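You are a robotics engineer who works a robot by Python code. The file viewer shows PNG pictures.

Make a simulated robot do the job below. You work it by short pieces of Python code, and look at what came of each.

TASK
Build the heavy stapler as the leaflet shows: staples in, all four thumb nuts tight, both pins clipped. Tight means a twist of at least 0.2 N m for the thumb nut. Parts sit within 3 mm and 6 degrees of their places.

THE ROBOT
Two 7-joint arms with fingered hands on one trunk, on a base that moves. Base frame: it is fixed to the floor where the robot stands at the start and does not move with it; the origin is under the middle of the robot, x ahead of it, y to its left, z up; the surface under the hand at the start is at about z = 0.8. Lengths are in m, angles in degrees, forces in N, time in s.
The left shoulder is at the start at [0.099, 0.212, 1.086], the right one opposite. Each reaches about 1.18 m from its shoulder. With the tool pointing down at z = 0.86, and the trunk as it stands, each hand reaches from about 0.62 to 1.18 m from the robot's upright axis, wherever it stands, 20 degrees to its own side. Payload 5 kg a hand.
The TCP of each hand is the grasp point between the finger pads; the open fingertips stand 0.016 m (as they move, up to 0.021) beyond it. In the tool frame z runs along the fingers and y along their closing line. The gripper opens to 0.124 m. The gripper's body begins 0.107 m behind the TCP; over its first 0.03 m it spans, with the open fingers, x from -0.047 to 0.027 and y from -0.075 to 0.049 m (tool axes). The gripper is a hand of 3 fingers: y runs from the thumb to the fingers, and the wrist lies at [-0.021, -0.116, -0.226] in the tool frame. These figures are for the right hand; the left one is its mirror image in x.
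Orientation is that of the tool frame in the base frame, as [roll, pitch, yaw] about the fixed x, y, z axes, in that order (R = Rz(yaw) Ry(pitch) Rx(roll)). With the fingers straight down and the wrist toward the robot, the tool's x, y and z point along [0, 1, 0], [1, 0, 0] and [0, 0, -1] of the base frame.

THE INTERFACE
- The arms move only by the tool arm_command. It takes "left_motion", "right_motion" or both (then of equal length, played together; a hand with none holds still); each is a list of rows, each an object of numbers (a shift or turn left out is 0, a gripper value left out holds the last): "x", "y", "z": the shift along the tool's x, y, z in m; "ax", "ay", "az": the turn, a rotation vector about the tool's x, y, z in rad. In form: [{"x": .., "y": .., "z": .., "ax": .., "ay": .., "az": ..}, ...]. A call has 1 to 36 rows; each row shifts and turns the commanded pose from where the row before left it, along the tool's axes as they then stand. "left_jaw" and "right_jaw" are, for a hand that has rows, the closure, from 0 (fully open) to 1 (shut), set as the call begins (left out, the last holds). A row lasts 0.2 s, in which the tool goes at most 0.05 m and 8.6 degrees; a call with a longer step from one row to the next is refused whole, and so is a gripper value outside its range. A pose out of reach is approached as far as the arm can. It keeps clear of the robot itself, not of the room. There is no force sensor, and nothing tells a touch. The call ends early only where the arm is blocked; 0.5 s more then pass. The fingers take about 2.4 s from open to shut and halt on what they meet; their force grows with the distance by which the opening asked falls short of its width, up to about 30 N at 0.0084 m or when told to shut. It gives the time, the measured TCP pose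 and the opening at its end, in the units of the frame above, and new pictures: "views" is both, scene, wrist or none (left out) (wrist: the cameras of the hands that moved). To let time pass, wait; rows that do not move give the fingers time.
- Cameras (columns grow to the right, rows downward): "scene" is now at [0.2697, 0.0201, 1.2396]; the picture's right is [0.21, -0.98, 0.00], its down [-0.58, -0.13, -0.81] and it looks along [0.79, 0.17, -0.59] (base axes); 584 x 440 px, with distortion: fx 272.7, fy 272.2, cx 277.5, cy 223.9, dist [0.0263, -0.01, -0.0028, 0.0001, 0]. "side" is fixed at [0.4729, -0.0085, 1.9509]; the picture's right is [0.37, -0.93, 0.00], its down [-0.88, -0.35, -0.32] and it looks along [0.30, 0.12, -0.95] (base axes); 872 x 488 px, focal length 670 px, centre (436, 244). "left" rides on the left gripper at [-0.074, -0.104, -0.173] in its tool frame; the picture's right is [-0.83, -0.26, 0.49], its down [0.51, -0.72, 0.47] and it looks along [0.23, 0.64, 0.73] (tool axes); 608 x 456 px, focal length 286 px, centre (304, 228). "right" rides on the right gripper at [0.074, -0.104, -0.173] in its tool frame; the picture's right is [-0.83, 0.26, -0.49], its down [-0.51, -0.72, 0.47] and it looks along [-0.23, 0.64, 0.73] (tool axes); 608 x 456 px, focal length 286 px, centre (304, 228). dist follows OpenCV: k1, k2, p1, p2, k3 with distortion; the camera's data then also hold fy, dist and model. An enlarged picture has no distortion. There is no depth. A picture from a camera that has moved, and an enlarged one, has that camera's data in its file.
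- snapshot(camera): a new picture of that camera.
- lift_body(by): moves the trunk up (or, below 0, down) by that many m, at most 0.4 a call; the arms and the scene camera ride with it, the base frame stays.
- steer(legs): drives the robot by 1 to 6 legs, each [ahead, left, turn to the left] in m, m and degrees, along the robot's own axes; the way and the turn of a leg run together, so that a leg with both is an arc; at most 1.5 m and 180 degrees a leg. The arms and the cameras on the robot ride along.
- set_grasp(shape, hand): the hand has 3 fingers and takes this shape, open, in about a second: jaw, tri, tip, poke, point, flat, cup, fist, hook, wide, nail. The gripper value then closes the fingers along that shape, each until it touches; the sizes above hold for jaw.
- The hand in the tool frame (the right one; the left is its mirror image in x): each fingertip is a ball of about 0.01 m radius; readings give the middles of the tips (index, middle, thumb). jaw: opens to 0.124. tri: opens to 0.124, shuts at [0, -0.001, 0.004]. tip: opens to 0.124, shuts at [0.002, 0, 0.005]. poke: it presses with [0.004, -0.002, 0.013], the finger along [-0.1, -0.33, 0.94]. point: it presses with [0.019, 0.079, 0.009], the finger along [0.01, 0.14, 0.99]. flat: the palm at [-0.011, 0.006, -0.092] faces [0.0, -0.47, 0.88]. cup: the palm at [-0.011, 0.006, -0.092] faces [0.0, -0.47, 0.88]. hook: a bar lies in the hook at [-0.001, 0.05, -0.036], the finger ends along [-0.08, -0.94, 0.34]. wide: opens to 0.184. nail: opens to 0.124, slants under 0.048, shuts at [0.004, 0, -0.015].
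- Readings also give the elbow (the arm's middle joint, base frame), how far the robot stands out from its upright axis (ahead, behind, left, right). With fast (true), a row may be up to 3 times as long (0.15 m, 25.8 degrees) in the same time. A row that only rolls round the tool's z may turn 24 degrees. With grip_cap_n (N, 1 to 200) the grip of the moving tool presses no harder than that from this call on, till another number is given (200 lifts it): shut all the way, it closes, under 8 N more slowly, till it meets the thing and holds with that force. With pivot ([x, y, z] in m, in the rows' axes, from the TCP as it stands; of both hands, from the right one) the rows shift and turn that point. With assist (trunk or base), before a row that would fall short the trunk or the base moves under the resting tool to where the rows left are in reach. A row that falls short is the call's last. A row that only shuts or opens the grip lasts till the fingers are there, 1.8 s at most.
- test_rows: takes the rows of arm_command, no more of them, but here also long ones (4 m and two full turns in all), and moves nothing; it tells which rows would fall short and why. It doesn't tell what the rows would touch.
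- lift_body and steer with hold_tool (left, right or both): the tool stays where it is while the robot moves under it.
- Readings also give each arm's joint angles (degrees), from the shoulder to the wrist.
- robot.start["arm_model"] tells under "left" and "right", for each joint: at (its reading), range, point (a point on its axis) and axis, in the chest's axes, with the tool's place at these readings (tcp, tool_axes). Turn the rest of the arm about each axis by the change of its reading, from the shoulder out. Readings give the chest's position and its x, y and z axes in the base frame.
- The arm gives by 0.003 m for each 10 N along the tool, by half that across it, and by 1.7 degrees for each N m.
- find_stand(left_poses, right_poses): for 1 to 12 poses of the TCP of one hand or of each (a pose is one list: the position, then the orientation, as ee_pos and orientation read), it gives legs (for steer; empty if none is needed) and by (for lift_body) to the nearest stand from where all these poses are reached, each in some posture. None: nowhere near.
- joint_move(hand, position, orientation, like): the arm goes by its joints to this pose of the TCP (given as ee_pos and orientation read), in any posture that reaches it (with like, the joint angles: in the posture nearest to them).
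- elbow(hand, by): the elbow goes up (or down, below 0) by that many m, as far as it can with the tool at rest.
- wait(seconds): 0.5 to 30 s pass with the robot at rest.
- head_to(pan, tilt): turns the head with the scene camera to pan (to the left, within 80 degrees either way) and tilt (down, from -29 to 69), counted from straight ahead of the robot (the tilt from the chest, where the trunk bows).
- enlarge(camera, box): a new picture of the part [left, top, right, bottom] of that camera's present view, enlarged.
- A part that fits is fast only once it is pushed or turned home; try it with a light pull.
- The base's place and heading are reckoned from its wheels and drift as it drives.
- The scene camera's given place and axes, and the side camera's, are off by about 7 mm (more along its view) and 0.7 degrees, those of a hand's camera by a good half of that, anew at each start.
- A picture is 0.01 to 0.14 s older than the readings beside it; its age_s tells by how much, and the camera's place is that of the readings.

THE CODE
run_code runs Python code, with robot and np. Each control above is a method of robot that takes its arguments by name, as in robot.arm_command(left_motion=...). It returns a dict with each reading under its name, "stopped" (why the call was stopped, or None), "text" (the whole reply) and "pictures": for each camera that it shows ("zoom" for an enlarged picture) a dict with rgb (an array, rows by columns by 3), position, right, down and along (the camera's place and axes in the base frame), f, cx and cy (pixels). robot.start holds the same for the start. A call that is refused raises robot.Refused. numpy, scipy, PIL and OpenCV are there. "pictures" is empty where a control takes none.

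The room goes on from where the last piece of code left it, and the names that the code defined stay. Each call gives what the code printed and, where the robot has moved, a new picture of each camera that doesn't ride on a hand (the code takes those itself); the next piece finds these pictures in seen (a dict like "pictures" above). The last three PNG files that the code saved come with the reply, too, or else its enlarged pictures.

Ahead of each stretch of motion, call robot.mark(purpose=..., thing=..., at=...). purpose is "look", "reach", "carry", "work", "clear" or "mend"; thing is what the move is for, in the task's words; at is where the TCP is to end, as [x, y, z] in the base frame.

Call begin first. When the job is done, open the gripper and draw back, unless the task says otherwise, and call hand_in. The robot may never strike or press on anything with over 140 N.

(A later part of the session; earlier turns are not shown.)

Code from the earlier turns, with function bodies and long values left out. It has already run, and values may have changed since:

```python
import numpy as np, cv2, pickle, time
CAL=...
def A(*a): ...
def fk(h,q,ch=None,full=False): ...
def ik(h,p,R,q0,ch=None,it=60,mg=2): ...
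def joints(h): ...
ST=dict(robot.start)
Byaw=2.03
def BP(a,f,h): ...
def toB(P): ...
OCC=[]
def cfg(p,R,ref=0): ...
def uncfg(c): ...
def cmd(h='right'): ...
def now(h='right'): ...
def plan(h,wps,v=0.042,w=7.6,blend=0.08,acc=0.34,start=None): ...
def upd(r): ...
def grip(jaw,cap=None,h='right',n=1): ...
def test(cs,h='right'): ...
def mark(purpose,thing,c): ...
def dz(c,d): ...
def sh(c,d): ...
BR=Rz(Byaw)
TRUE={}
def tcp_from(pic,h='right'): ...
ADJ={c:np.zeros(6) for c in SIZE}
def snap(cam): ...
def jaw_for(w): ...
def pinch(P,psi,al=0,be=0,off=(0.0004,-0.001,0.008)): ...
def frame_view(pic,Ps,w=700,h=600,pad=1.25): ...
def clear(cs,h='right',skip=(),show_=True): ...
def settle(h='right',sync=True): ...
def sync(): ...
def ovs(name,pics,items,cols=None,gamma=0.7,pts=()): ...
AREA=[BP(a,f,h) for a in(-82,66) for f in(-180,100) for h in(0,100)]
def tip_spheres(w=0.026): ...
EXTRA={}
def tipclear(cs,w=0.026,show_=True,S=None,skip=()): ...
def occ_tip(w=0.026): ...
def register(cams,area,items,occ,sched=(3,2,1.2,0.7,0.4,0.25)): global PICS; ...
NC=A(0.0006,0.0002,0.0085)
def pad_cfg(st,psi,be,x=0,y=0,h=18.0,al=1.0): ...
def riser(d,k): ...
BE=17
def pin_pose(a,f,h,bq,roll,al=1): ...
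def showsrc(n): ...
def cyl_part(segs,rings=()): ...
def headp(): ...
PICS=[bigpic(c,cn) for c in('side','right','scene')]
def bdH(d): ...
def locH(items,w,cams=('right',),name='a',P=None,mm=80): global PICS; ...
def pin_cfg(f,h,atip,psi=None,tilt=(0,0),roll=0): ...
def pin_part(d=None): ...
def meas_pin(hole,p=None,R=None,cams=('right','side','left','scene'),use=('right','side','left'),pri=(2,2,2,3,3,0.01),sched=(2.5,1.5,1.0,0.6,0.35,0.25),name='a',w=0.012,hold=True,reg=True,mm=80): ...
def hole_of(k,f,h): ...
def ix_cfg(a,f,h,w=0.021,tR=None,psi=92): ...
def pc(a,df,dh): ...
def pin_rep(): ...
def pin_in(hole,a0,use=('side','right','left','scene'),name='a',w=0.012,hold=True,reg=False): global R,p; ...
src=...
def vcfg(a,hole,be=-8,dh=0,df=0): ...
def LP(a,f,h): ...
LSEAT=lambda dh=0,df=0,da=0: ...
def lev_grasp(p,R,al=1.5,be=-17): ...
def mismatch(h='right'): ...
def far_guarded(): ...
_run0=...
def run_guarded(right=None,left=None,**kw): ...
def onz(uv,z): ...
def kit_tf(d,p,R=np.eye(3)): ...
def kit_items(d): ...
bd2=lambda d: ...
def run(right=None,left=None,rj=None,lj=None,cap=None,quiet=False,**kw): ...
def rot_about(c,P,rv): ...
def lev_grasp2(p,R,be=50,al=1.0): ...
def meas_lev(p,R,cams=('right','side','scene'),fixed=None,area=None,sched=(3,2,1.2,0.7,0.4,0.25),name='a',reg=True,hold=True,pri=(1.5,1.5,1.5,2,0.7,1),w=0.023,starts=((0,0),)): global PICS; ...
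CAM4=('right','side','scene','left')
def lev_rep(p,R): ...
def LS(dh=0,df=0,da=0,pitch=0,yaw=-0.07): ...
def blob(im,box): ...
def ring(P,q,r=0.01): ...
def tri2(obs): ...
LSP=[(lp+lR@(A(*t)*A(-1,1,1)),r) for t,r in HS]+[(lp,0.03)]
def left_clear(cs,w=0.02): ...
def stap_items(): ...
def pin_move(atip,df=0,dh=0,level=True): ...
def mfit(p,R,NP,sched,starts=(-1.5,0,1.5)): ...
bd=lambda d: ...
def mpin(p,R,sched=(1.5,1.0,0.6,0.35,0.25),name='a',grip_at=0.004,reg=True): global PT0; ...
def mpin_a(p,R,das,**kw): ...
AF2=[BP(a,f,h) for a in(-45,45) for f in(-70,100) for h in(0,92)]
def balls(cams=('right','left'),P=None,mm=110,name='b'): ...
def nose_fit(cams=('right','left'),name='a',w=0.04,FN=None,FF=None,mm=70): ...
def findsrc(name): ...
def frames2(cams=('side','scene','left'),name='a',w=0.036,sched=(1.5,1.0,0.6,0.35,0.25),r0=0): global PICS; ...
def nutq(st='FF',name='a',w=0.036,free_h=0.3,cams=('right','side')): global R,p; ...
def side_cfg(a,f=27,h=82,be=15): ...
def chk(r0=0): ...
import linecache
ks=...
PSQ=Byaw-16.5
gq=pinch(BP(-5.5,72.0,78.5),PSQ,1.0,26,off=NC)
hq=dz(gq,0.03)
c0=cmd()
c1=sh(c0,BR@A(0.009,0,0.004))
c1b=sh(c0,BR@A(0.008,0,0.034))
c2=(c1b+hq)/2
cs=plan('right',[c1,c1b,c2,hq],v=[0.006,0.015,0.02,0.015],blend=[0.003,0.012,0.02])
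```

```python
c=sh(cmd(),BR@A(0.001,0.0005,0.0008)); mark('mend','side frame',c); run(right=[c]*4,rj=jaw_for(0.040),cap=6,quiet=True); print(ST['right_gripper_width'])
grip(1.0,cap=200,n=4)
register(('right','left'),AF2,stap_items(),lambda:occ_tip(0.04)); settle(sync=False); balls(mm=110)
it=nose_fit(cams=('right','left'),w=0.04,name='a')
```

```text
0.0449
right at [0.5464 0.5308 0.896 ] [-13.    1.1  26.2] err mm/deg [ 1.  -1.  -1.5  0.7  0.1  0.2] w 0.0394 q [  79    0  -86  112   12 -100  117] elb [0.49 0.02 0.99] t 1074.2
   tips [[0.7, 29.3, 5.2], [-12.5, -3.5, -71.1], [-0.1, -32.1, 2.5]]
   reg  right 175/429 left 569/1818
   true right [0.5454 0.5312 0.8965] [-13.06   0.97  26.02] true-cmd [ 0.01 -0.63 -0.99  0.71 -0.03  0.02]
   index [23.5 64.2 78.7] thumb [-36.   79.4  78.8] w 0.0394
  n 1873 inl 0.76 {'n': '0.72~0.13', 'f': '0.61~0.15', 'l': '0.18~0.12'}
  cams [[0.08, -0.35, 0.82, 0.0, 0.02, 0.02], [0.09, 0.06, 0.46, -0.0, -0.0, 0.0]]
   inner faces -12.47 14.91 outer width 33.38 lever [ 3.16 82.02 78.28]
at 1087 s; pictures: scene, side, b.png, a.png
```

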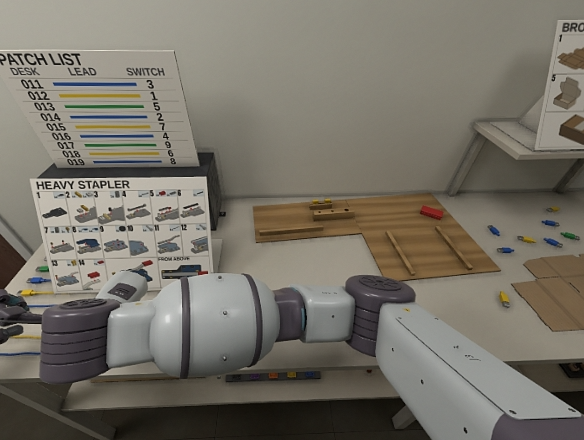

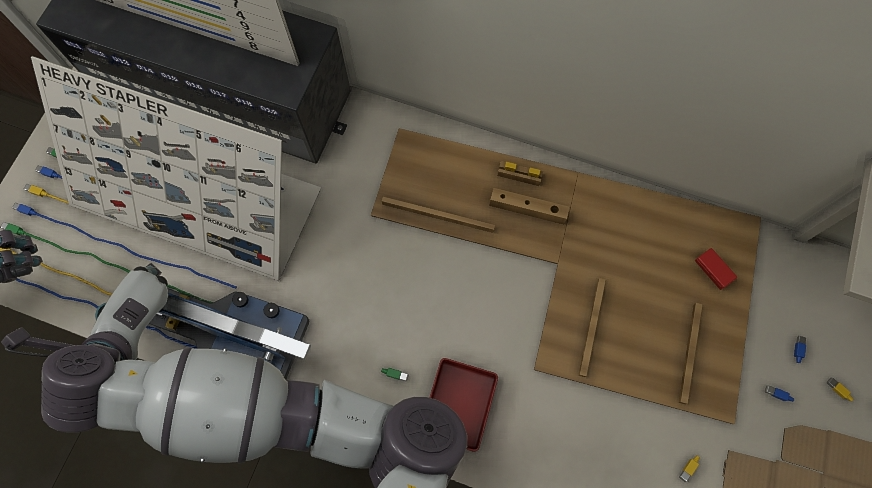

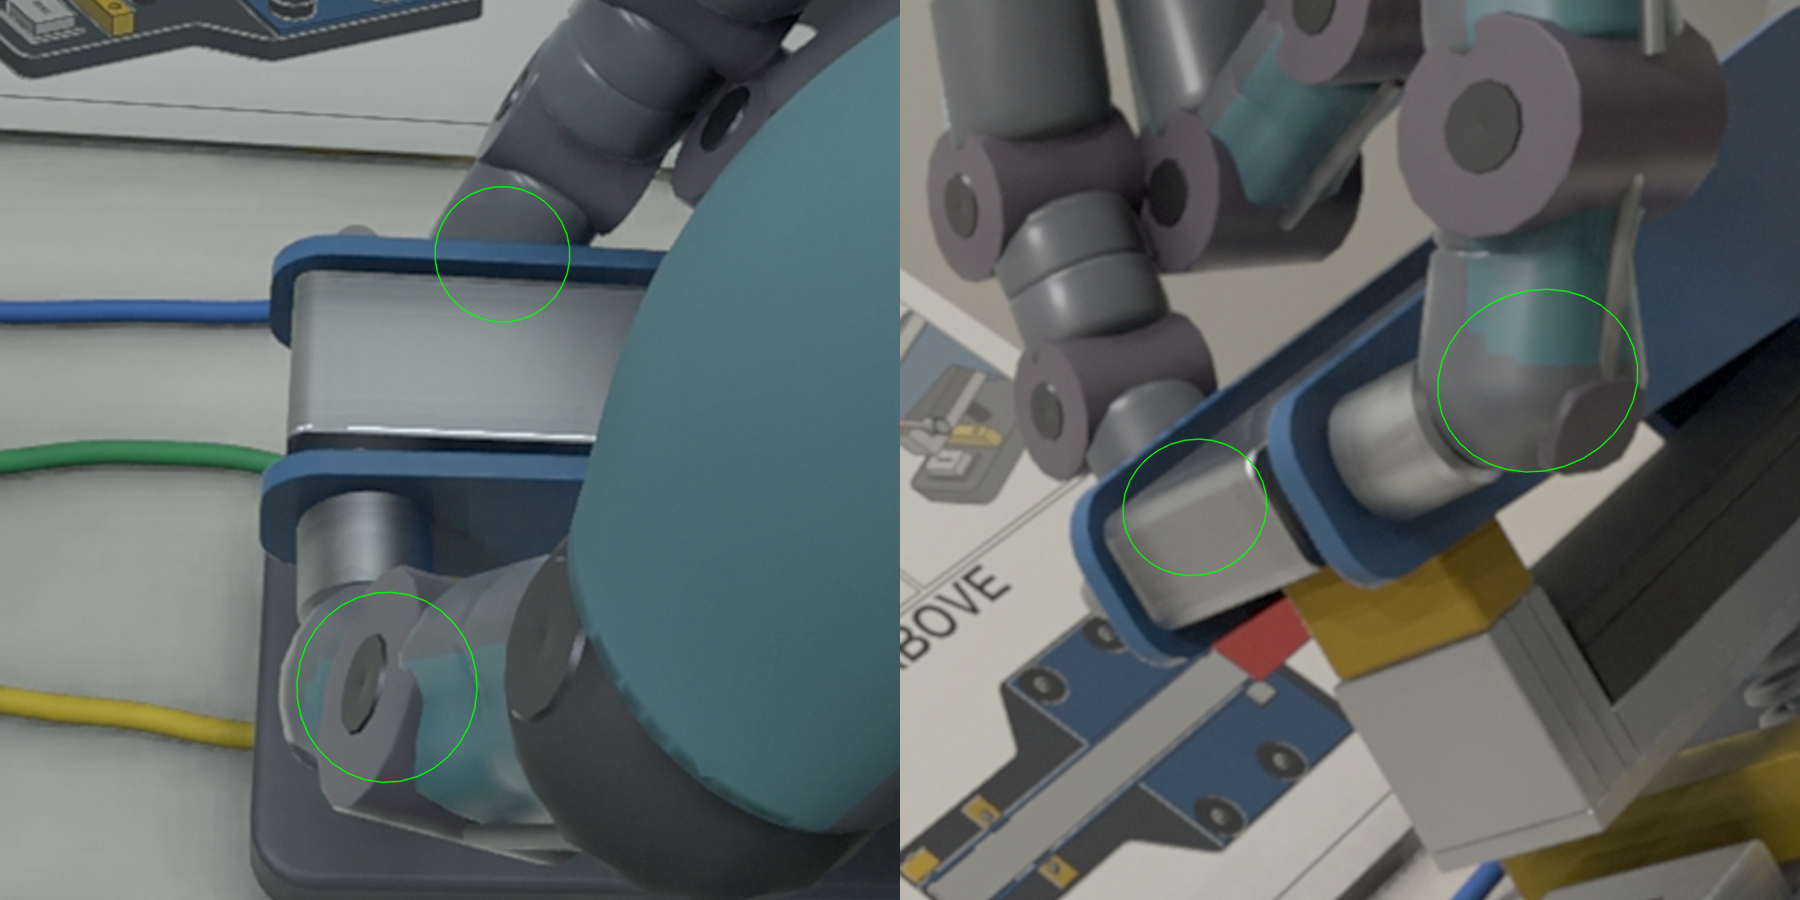

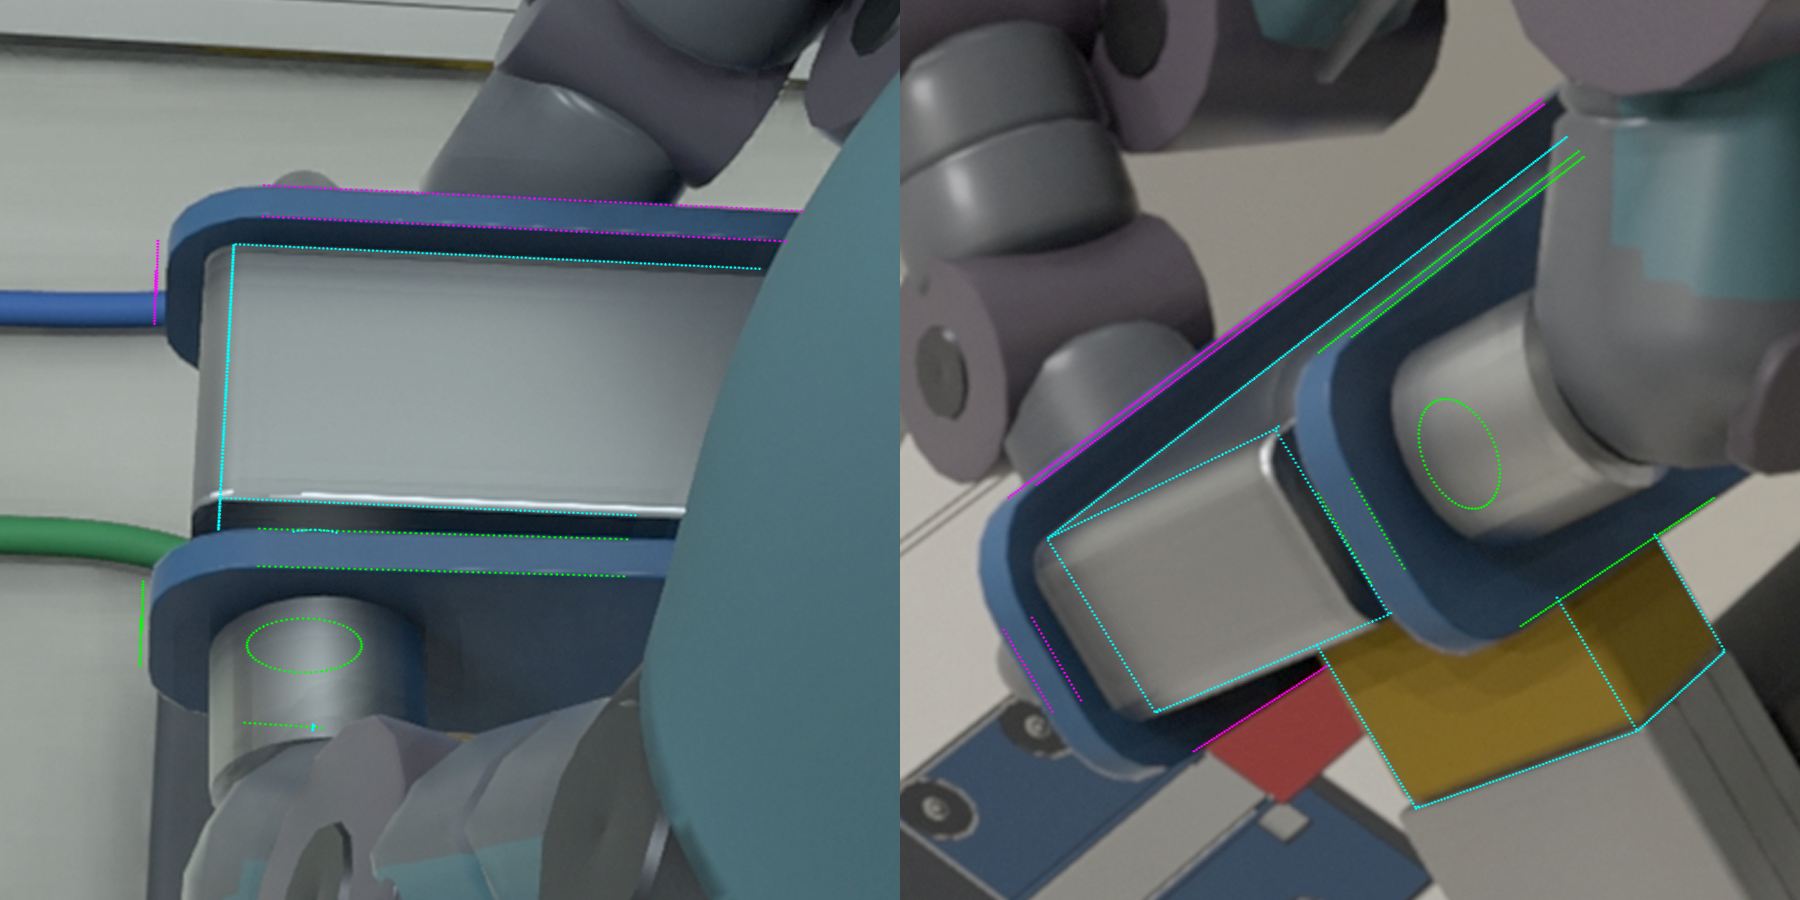

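```python
it=nose_fit(cams=('right','left'),w=0.04,name=None)
r=robot.wait(seconds=5); print(r['right_gripper_width'], r['time'] if 'time' in r else [k for k in r][:30])
it=nose_fit(cams=('right','left'),w=0.04,name='a')
```

```text
n 1852 inl 0.75 {'n': '0.74~0.13', 'f': '0.66~0.15', 'l': '0.21~0.12'}
  cams [[0.13, -0.4, 0.65, -0.0, 0.01, 0.01], [0.13, 0.04, 0.53, -0.0, -0.0, 0.0]]
   inner faces -12.46 14.96 outer width 33.41 lever [ 3.18 82.02 78.28]
0.0394 ['stopped', 'text', 't', 'left_ee_pos', 'left_orientation', 'left_gripper_width', 'left_shape', 'left_fingertips', 'left_joint angles', 'left_elbow', 'right_ee_pos', 'right_orientation', 'right_gripper_width', 'right_shape', 'right_fingertips', 'right_joint angles', 'right_elbow', 'trunk travel left (down, up)', 'robot x, y, heading', 'stands out', 'chest position', 'chest axes', 'head pan, tilt', 'pictures']
  n 1866 inl 0.76 {'n': '0.67~0.13', 'f': '0.60~0.15', 'l': '0.15~0.12'}
  cams [[0.1, -0.35, 0.66, -0.0, 0.02, 0.01], [0.15, 0.04, 0.53, -0.0, -0.0, -0.0]]
   inner faces -12.53 14.90 outer width 33.43 lever [ 3.13 82.02 78.28]
at 1100 s; pictures: scene, side, a.png
```

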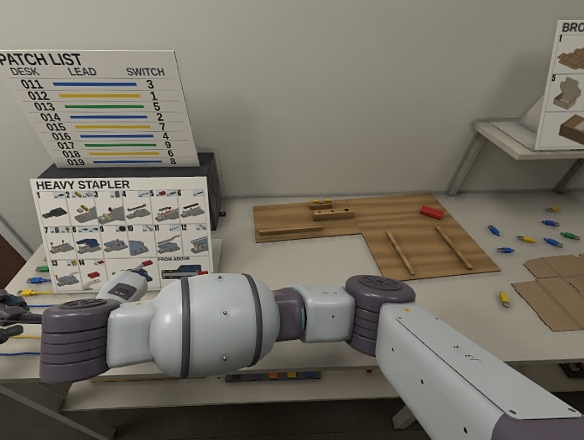

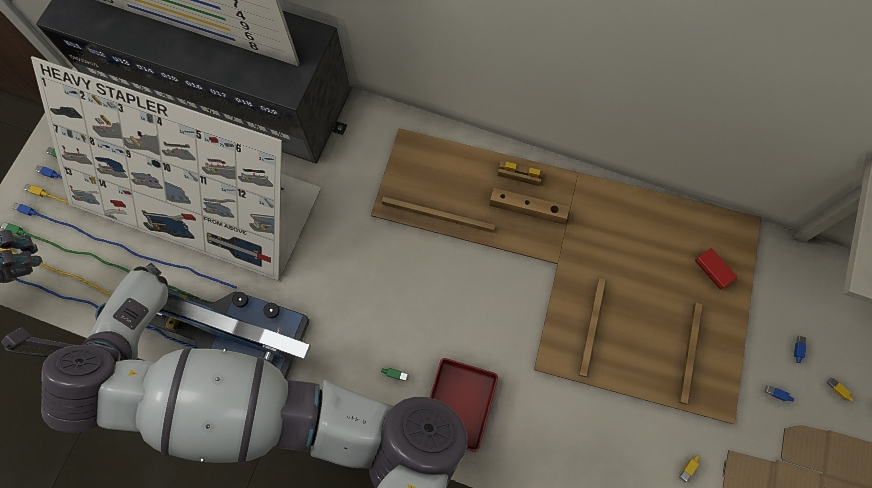

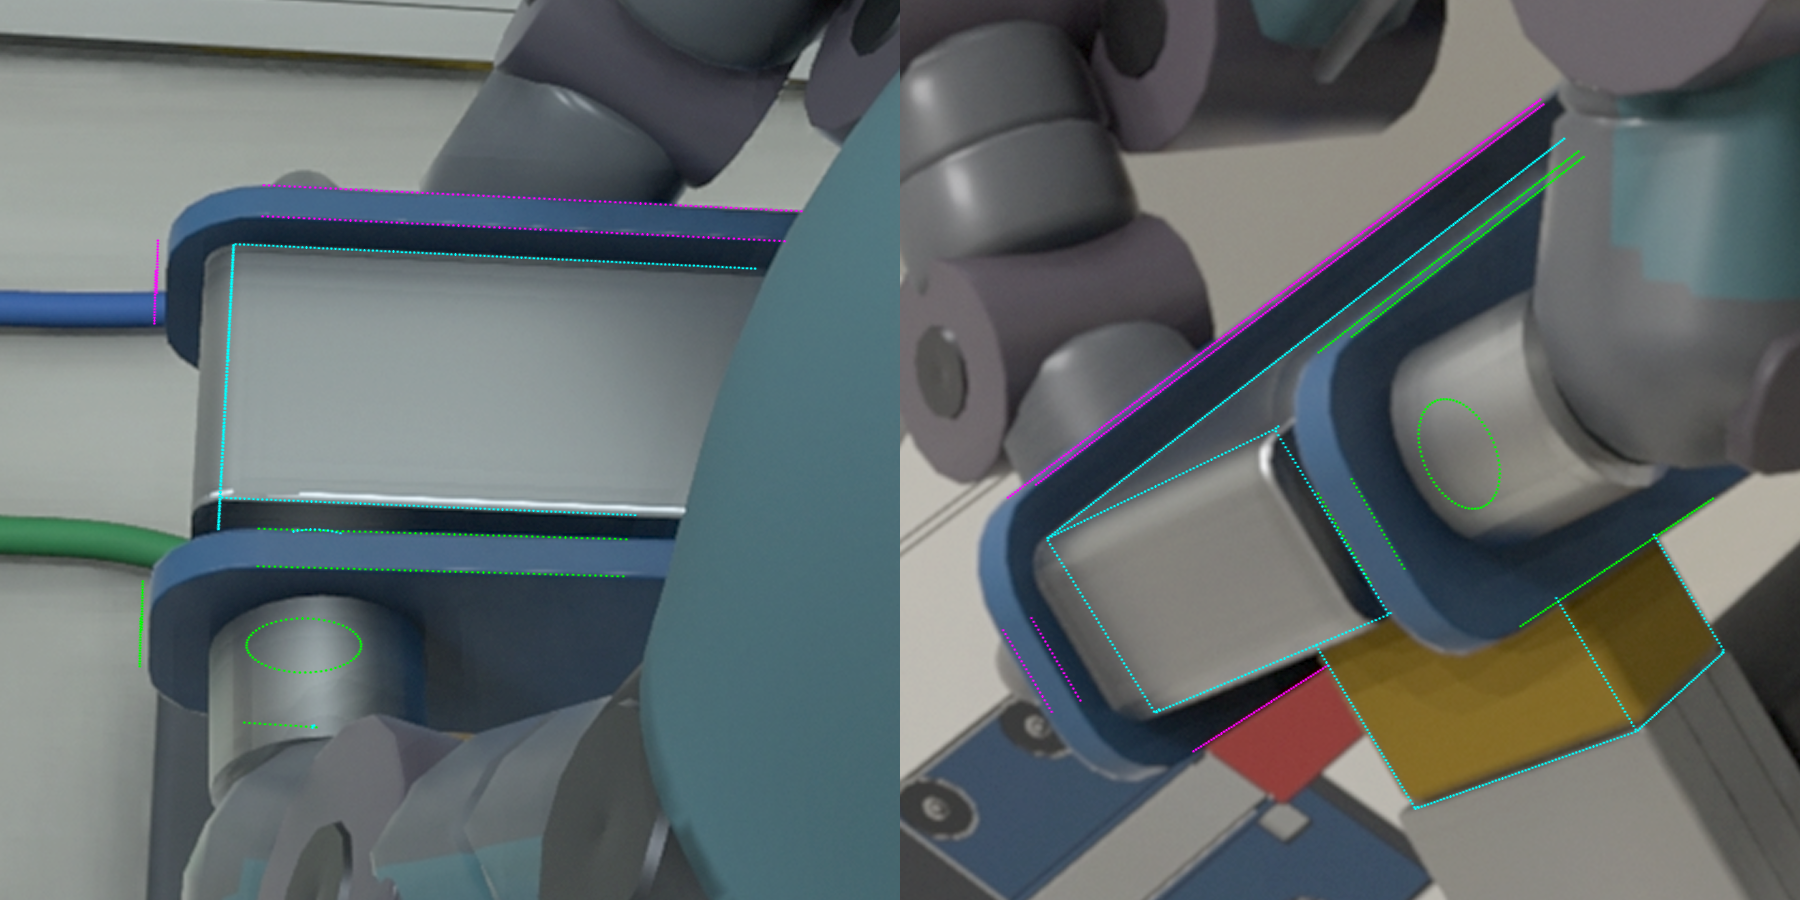

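```python
print(cmd('left'),now('left'),ST['left_shape'],ST['left_fingertips'],ST['left_gripper_width'],joints('left'))
for n in ['RT','cmd','now','tcp_from','adj_for','left_clear','shape','mark','_run0','rows_of','toRaw','test','resync','mismatch']:
    try: print('-----',n); print(findsrc(n))
    except Exception as e: print(n,e)
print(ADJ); b=snap('left'); print(b.pose(), cfg(*tcp_from(b,'left'),cmd('left')[3]))
```

```text
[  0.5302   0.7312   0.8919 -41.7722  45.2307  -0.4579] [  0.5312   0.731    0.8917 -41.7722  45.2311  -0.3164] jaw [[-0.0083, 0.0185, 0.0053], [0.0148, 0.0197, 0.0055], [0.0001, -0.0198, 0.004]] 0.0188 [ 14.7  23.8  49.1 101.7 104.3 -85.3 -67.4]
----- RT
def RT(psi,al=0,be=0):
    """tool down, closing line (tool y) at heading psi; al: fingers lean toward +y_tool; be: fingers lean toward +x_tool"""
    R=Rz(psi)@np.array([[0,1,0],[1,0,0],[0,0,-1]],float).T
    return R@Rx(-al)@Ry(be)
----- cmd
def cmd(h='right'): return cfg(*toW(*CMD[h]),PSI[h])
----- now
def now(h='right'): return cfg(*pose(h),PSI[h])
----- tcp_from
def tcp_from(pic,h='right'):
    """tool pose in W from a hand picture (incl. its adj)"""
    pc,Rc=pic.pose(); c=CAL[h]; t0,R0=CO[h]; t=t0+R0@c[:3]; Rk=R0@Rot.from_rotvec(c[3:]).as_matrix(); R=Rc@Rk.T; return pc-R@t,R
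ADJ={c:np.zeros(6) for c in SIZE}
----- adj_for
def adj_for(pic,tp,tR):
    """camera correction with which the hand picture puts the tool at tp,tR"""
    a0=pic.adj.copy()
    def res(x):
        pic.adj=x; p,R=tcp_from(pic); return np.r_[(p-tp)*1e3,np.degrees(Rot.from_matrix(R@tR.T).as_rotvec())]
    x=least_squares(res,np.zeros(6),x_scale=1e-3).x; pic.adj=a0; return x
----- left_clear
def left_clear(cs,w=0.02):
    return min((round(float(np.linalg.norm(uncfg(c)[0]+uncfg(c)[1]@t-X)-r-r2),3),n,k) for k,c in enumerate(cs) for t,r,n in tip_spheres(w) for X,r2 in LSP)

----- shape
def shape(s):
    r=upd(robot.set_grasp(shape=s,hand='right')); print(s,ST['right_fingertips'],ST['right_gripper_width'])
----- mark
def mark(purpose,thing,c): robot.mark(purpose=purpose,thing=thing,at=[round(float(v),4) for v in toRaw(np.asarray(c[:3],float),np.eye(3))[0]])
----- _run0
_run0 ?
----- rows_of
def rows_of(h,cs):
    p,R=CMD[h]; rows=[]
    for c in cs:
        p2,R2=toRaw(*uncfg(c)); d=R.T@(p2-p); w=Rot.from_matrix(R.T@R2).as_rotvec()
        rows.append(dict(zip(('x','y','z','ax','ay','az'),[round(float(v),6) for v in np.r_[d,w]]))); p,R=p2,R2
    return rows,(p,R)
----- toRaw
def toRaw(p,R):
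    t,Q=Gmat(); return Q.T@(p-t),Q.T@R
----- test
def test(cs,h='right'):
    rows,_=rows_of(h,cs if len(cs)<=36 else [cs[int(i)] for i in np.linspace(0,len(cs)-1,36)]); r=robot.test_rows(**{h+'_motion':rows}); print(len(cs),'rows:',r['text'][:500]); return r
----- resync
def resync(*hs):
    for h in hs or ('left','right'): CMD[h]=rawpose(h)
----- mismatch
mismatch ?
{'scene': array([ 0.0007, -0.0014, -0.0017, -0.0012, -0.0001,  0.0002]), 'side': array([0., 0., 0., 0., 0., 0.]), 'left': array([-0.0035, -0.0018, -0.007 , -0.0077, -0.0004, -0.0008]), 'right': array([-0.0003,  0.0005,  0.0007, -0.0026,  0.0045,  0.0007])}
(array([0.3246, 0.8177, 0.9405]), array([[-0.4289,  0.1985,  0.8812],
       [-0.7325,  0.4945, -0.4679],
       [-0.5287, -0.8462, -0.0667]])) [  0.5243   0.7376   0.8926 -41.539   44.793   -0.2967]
at 1102 s; pictures: none, as the robot has not moved
```

```python
EXTRA['pin2']=(BP(0,-155,35),BR,A(0.0285,0.0045,0.0045))
for be in(17,22):
  for ps in(56,64,72,80,100,108,114,120):
    g=pad_cfg('FR',ps,be,0,0,h=17); b=tipclear([g],0.030,show_=False,skip=('nutA',)); print(be,ps,{k:v[:2] for k,v in b.items() if v[0]<9},end=''); clear([g],skip=('magazine','frameFseat','frameNseat','lever'))
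NCL=NC*A(-1,1,1)
for be in(-15,-20,-26):
    gl=pinch(BP(-5.5,72.0,78.5),PSQ,1.0,be,off=NCL)
    SL=[(t*A(-1,1,1),r,n) for t,r,n in tip_spheres(0.046)]
    print(be,{k:v[:2] for k,v in tipclear([gl],S=[s for s in SL if 'tip' not in s[2] or 'mi' in s[2]],show_=False).items() if v[0]<15})
    cl=plan('left',[dz(gl,0.04),gl]); clear(cl,h='left',skip=('magazine','frameFseat','frameNseat','lever')); test(cl,'left')
print(CAL['left'],CAL['right'],NC, len(LSP))
import inspect
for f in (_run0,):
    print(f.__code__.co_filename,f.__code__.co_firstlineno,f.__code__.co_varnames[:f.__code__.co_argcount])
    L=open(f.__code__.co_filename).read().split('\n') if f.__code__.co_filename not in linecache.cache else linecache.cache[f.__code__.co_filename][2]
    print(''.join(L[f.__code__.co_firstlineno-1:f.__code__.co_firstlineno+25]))
```

```text
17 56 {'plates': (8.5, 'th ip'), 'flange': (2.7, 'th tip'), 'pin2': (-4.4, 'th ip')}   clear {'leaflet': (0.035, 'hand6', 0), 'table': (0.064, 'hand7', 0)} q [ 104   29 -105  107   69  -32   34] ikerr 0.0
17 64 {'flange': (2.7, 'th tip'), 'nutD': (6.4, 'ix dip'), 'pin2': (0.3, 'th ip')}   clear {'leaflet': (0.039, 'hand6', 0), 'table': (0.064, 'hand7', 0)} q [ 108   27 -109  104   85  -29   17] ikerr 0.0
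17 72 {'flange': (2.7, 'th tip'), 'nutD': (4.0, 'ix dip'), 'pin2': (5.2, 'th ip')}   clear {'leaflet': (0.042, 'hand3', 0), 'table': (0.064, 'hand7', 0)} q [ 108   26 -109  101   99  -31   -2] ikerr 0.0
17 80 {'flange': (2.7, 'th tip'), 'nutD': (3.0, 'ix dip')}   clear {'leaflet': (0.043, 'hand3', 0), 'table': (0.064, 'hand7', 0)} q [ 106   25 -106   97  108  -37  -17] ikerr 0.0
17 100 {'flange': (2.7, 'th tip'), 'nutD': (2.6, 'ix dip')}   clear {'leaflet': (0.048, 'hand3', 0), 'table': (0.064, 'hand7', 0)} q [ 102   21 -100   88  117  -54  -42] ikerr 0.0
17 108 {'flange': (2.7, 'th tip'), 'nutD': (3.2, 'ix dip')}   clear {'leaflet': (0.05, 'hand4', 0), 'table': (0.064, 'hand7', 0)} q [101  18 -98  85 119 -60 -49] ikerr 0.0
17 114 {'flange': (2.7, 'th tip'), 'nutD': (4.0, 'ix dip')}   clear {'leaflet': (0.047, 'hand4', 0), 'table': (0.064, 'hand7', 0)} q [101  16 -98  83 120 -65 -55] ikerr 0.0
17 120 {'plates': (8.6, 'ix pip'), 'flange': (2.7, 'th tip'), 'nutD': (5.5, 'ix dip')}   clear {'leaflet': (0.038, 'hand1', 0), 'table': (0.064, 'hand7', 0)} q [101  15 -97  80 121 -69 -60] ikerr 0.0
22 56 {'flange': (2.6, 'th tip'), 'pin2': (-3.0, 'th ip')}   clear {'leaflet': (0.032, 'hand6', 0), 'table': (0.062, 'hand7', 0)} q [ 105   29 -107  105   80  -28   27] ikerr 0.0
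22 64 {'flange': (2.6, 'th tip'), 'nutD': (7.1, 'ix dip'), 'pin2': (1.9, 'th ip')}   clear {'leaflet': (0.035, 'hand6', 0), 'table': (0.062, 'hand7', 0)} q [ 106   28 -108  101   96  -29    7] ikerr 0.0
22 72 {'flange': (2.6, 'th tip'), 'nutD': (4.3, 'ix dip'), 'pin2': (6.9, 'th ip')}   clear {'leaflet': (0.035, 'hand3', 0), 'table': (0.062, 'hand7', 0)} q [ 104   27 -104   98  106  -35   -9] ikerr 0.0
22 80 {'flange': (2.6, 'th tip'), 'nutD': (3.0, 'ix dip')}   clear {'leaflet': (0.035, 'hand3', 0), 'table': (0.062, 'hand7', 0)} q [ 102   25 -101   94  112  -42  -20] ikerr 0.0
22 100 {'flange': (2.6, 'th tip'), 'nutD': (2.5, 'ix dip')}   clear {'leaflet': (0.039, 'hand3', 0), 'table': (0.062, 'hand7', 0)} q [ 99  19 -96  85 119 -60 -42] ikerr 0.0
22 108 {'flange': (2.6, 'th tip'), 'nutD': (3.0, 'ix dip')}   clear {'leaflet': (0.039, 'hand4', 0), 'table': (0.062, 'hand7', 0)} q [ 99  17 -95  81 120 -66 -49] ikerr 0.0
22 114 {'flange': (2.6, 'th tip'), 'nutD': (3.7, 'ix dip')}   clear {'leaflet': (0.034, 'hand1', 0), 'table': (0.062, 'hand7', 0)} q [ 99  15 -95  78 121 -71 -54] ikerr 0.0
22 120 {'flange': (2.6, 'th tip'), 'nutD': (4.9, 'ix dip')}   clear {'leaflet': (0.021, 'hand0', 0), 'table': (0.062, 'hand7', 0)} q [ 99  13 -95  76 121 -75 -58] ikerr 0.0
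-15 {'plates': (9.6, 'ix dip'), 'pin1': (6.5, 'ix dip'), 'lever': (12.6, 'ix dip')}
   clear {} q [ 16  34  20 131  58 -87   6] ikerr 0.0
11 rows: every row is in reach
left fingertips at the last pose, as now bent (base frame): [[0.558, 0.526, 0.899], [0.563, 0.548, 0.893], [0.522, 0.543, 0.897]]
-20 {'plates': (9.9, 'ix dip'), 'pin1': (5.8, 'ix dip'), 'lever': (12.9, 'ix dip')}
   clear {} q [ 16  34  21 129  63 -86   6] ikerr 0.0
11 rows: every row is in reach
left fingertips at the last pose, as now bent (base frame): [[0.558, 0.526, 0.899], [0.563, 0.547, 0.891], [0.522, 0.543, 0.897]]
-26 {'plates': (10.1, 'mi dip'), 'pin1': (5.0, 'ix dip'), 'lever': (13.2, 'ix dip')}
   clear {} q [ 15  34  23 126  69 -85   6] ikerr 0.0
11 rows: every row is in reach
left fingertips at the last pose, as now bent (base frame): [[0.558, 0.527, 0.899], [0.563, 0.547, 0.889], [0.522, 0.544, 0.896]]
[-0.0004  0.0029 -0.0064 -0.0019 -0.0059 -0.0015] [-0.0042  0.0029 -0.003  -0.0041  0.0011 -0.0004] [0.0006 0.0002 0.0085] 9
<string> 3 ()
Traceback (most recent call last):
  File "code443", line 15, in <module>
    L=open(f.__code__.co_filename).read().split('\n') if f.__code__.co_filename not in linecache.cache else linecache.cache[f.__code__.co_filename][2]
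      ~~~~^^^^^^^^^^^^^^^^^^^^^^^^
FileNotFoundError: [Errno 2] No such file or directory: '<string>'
at 1106 s; pictures: scene, side
```

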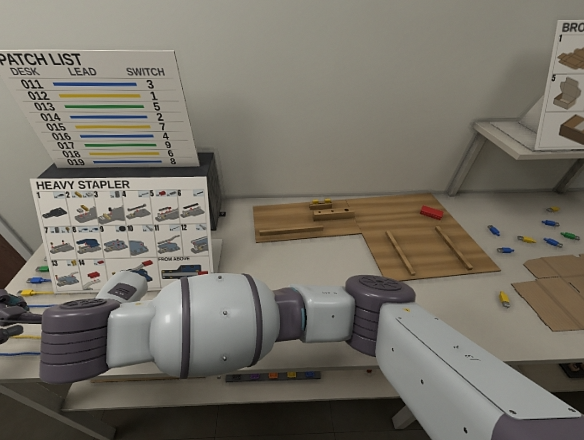

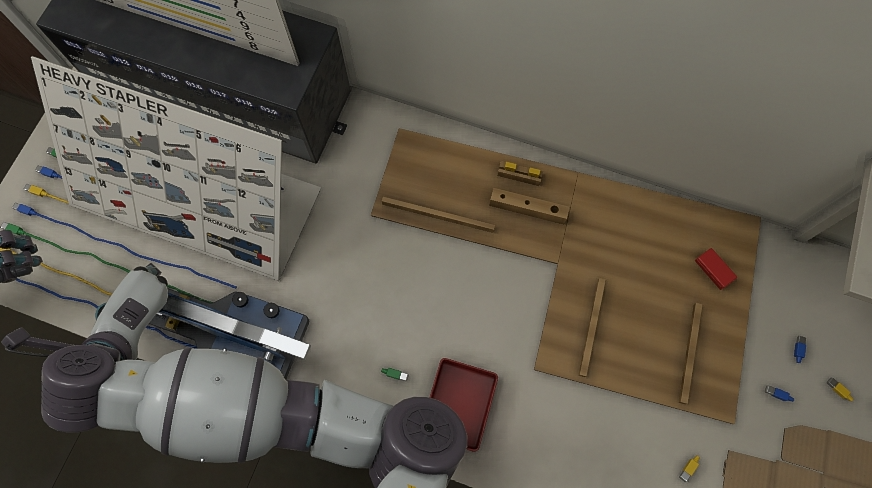

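```python
import re
for m in re.finditer(r'def run\(',src):
    j=src.find('\ndef ',m.start()+5); print(src[m.start():j][:1800]); print('.......')
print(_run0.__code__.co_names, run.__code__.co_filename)
i=src.find('def upd'); print(src[i:i+700])
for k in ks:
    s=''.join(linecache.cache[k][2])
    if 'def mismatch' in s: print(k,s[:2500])
print(LSP)
```

```text
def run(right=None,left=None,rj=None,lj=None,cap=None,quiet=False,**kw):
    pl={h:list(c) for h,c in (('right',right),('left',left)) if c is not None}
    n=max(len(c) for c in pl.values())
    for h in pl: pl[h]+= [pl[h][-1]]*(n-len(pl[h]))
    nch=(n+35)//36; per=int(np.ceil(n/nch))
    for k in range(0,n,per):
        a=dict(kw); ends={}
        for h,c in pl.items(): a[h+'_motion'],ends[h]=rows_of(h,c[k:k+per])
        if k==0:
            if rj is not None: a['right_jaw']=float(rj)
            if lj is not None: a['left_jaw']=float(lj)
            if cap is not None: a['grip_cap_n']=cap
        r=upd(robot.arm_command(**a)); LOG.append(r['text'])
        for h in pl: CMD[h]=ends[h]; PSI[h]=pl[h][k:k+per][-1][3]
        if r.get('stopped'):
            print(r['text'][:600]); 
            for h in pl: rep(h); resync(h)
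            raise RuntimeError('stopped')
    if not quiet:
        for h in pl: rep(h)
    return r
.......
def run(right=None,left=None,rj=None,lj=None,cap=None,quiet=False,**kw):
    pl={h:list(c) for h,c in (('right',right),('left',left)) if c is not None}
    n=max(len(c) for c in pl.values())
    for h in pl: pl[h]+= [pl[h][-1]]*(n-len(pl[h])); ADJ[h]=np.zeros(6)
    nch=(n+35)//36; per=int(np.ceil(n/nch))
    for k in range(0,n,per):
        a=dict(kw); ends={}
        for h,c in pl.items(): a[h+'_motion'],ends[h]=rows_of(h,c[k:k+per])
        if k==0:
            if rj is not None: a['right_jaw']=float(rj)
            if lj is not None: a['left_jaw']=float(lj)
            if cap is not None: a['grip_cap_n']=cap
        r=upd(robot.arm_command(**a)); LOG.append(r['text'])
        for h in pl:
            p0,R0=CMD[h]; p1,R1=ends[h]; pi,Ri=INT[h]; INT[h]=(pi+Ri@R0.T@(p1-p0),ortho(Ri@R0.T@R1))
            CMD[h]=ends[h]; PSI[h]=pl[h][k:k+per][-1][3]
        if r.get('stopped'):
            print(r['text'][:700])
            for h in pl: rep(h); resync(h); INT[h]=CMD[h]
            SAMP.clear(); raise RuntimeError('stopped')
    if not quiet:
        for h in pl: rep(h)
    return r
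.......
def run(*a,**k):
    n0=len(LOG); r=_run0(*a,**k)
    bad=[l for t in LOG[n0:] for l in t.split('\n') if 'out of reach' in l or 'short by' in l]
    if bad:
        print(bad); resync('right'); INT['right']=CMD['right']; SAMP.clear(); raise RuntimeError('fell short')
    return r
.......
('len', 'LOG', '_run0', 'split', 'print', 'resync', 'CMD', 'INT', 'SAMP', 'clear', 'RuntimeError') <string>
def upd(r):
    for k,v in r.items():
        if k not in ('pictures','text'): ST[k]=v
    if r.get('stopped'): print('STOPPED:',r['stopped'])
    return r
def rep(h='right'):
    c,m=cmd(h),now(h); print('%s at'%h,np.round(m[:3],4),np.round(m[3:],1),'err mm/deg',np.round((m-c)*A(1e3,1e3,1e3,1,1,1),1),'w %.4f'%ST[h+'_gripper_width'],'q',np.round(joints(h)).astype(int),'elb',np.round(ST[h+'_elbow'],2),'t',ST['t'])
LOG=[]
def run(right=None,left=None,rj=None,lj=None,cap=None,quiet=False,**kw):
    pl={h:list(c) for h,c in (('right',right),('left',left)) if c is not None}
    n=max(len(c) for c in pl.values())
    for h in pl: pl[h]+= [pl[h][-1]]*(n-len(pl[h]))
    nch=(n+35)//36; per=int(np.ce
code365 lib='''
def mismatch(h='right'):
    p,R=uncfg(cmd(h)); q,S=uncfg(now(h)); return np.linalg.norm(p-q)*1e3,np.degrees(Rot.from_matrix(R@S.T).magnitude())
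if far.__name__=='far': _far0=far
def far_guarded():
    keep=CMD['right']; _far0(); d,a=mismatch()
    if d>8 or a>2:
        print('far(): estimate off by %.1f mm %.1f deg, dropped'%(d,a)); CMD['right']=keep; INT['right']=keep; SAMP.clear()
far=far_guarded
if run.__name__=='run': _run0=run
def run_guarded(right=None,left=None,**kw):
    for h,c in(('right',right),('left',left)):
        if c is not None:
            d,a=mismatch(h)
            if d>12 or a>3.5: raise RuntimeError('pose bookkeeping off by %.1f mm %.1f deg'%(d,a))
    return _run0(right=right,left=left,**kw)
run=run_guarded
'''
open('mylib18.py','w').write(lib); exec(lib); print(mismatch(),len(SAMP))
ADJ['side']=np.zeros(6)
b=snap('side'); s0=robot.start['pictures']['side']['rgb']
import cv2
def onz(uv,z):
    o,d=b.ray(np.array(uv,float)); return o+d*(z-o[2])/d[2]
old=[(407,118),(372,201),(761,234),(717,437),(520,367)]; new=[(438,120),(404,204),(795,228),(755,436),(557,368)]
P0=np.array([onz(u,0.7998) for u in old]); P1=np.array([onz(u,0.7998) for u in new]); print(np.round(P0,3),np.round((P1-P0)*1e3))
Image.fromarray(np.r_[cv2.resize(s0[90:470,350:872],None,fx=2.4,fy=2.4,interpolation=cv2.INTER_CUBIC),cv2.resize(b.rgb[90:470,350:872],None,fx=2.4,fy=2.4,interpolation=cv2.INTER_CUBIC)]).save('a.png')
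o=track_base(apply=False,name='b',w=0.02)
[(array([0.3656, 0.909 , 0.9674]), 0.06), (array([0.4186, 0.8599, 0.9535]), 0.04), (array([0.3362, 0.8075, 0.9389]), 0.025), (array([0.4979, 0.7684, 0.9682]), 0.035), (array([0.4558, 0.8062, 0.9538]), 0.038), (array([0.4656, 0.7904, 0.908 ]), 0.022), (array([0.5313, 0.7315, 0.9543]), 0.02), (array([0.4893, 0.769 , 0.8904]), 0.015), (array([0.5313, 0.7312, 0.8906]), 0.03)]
at 1106 s; pictures: none, as the robot has not moved
```

```python
def lsph(w): return [(t*A(-1,1,1),r,n) for t,r,n in tip_spheres(w)]
def arm_sph(h,c,w,q0=None):
    p,R=uncfg(c); S=[(p+R@t,r,n) for t,r,n in (tip_spheres(w) if h=='right' else lsph(w))]
    q,e=ik(h,p,R,joints(h) if q0 is None else q0); P=fk(h,q,None,True)[2]; el,wr=P[3],P[5]
    return S+[(wr+(el-wr)*s,r,'fore') for s,r in((0.15,0.05),(0.3,0.078),(0.45,0.08),(0.6,0.055),(0.8,0.055))],q
def two_clear(cr,cl,wr=0.04,wl=0.06):
    n=max(len(cr),len(cl)); best=(9,); qr=ql=None
    for k in range(n):
        a,qr=arm_sph('right',cr[min(k,len(cr)-1)],wr,qr); b,ql=arm_sph('left',cl[min(k,len(cl)-1)],wl,ql)
        best=min(best,min((round(float(np.linalg.norm(X-Y)-r-s),3),m,o,k) for X,r,m in a for Y,s,o in b))
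    return best
gl=pinch(BP(-5.5,72.0,78.8),PSQ,1.0,-22,off=NCL); hl=dz(gl,0.036)
gR=pad_cfg('FR',70,BE,0,0,h=17.4); hR=sh(gR,BR@A(0.005,0,0.07))
c0=cmd(); c1=dz(c0,0.036); c2=(c1+hR)/2; c2[:3]=BP(38,-25,135)
cr=[c0]*3+plan('right',[c1,c2,hR],v=[0.012,0.026,0.02],blend=[0.012,0.05]); print(len(cr))
print({k:v for k,v in tipclear(cr[6:],0.056,show_=False).items() if v[0]<30}); clear(cr[6:],skip=('lever',))
l0=cmd('left'); l1=(l0+hl)/2; l1[2]=0.945
cl=plan('left',[l1,hl],v=0.024,blend=[0.06]); cl=[l0]*(len(cr)-len(cl))+cl; print(len(cl)); clear(cl,h='left',skip=('lever',))
print(two_clear(cr,cl,0.056,0.085))
for st in('FR','FF'):
    for ps in(60,90,118): print(st,ps,two_clear([pad_cfg(st,ps,BE,0,0,h=17)],[gl],0.035,0.046),two_clear([pad_cfg(st,ps,BE,0,0,h=90)],[gl],0.035,0.046))
```

```text
20
{'plates': (19.4, 'th tip', 7), 'pin1': (20.4, 'th tip', 0), 'lever': (11.7, 'th tip', 9), 'handle': (2.5, 'th tip', 9)}
   clear {'leaflet': (0.073, 'hand6', 13), 'magazine': (0.034, 'tip', 0), 'frameFseat': (0.016, 'tip', 1), 'frameNseat': (0.015, 'tip', 0)} q [ 96  29 -85 104  87 -50   5] ikerr 0.0
20
   clear {'magazine': (0.033, 'tip', 19), 'frameFseat': (0.017, 'tip', 19), 'frameNseat': (0.013, 'tip', 19)} q [ 18  37  23 129  68 -87  10] ikerr 0.0
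(0.105, 'ix pip', 'ix dip', 19)
FR 60 (0.13, 'ix pip', 'ix dip', 0) (0.13, 'ix dip', 'ix dip', 0)
FR 90 (0.115, 'ix pip', 'ix dip', 0) (0.116, 'ix pip', 'ix pip', 0)
FR 118 (0.108, 'mi mcp', 'ix dip', 0) (0.117, 'ix pip', 'ix pip', 0)
FF 60 (0.078, 'ix pip', 'ix dip', 0) (0.074, 'ix pip', 'ix pip', 0)
FF 90 (0.061, 'ix pip', 'ix dip', 0) (0.058, 'ix pip', 'ix pip', 0)
FF 118 (0.055, 'mi mcp', 'ix mid', 0) (0.059, 'ix pip', 'ix pip', 0)
at 1106 s; pictures: none, as the robot has not moved
```

```python
hR=sh(gR,BR@A(0.010,0,0.07)); c2=(c1+hR)/2; c2[:3]=BP(62,-10,135)
cr=[c0]*3+plan('right',[c1,c2,hR],v=[0.012,0.026,0.02],blend=[0.012,0.05]); print(len(cr))
bb=tipclear(cr[6:],0.056,show_=False); print({k:v for k,v in bb.items() if v[0]<30}); clear(cr[6:],skip=('lever',))
assert min(v[0] for v in bb.values())>7
cl=plan('left',[l1,hl],v=0.024,blend=[0.06]); cl=[l0]*(len(cr)-len(cl))+cl
mark('mend','side frame',gl)
upd(robot.set_grasp(shape='tip',hand='left')); print(ST['left_fingertips'])
mark('mend','thumb nut',gR); run(right=cr+[hR],left=cl+[hl],rj=jaw_for(0.056),lj=jaw_for(0.082),cap=6)
TRUE['right']=uncfg(cmd())
def occ2(wr=0.036,wl=0.046):
    occ_tip(wr); p,R=TRUE.get('left',uncfg(cmd('left')))
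    for t,r,n in lsph(wl):
        if n!='camera': OCC.append((p+R@t,r*1.05))
TRUE['left']=uncfg(cmd('left'))
register(CAM4,AREA,stap_items(),lambda:occ2(0.056,0.082)); settle(sync=False)
TRUE['left']=tcp_from(PICS[3],'left'); print(CAM4,np.round((cfg(*TRUE['left'],PSQ)-cmd('left'))*A(1e3,1e3,1e3,1,1,1),2))
ovs('a',[frame_view(q,AREA,900,700,1.0) for q in PICS],stap_items(),cols=2)
```

```text
20
{'plates': (18.6, 'th tip', 2), 'pin1': (20.0, 'th tip', 0), 'lever': (20.2, 'th tip', 9), 'handle': (16.3, 'th tip', 9)}
   clear {'leaflet': (0.068, 'hand6', 11), 'magazine': (0.034, 'tip', 0), 'frameFseat': (0.015, 'tip', 1), 'frameNseat': (0.016, 'tip', 0)} q [ 95  29 -84 104  87 -51   4] ikerr 0.0
[[-0.0001, 0.0709, 0.0035], [0.013, -0.0034, -0.0551], [-0.0005, -0.0697, 0.0022]]
right at [0.6303 0.3439 0.9054] [70.3  1.3 16.6] err mm/deg [ 3.   1.7 -0.8  0.3  0.3 -0.4] w 0.0564 q [ 95  29 -84 104  87 -51   4] elb [ 0.51 -0.21  1.13] t 1113.0
left at [0.5459 0.539  0.9327] [-13.5   0.9 -21.6] err mm/deg [-0.4 -0.1 -0.5  0.3 -0.1  0.4] w 0.0850 q [ 18  37  23 130  67 -88  10] elb [0.08 0.71 0.89] t 1113.0
   reg  right 1185/1861 side 1510/2470 scene 1389/2164 left 1133/1992
   true right [0.6297 0.3424 0.906 ] [70.23  1.6  16.75] true-cmd [ 2.37  0.19 -0.14  0.23  0.6  -0.25]
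('right', 'side', 'scene', 'left') [ 0.05  2.5   0.51  0.2  -0.34  0.39]
at 1113 s; pictures: scene, side, a.png
```

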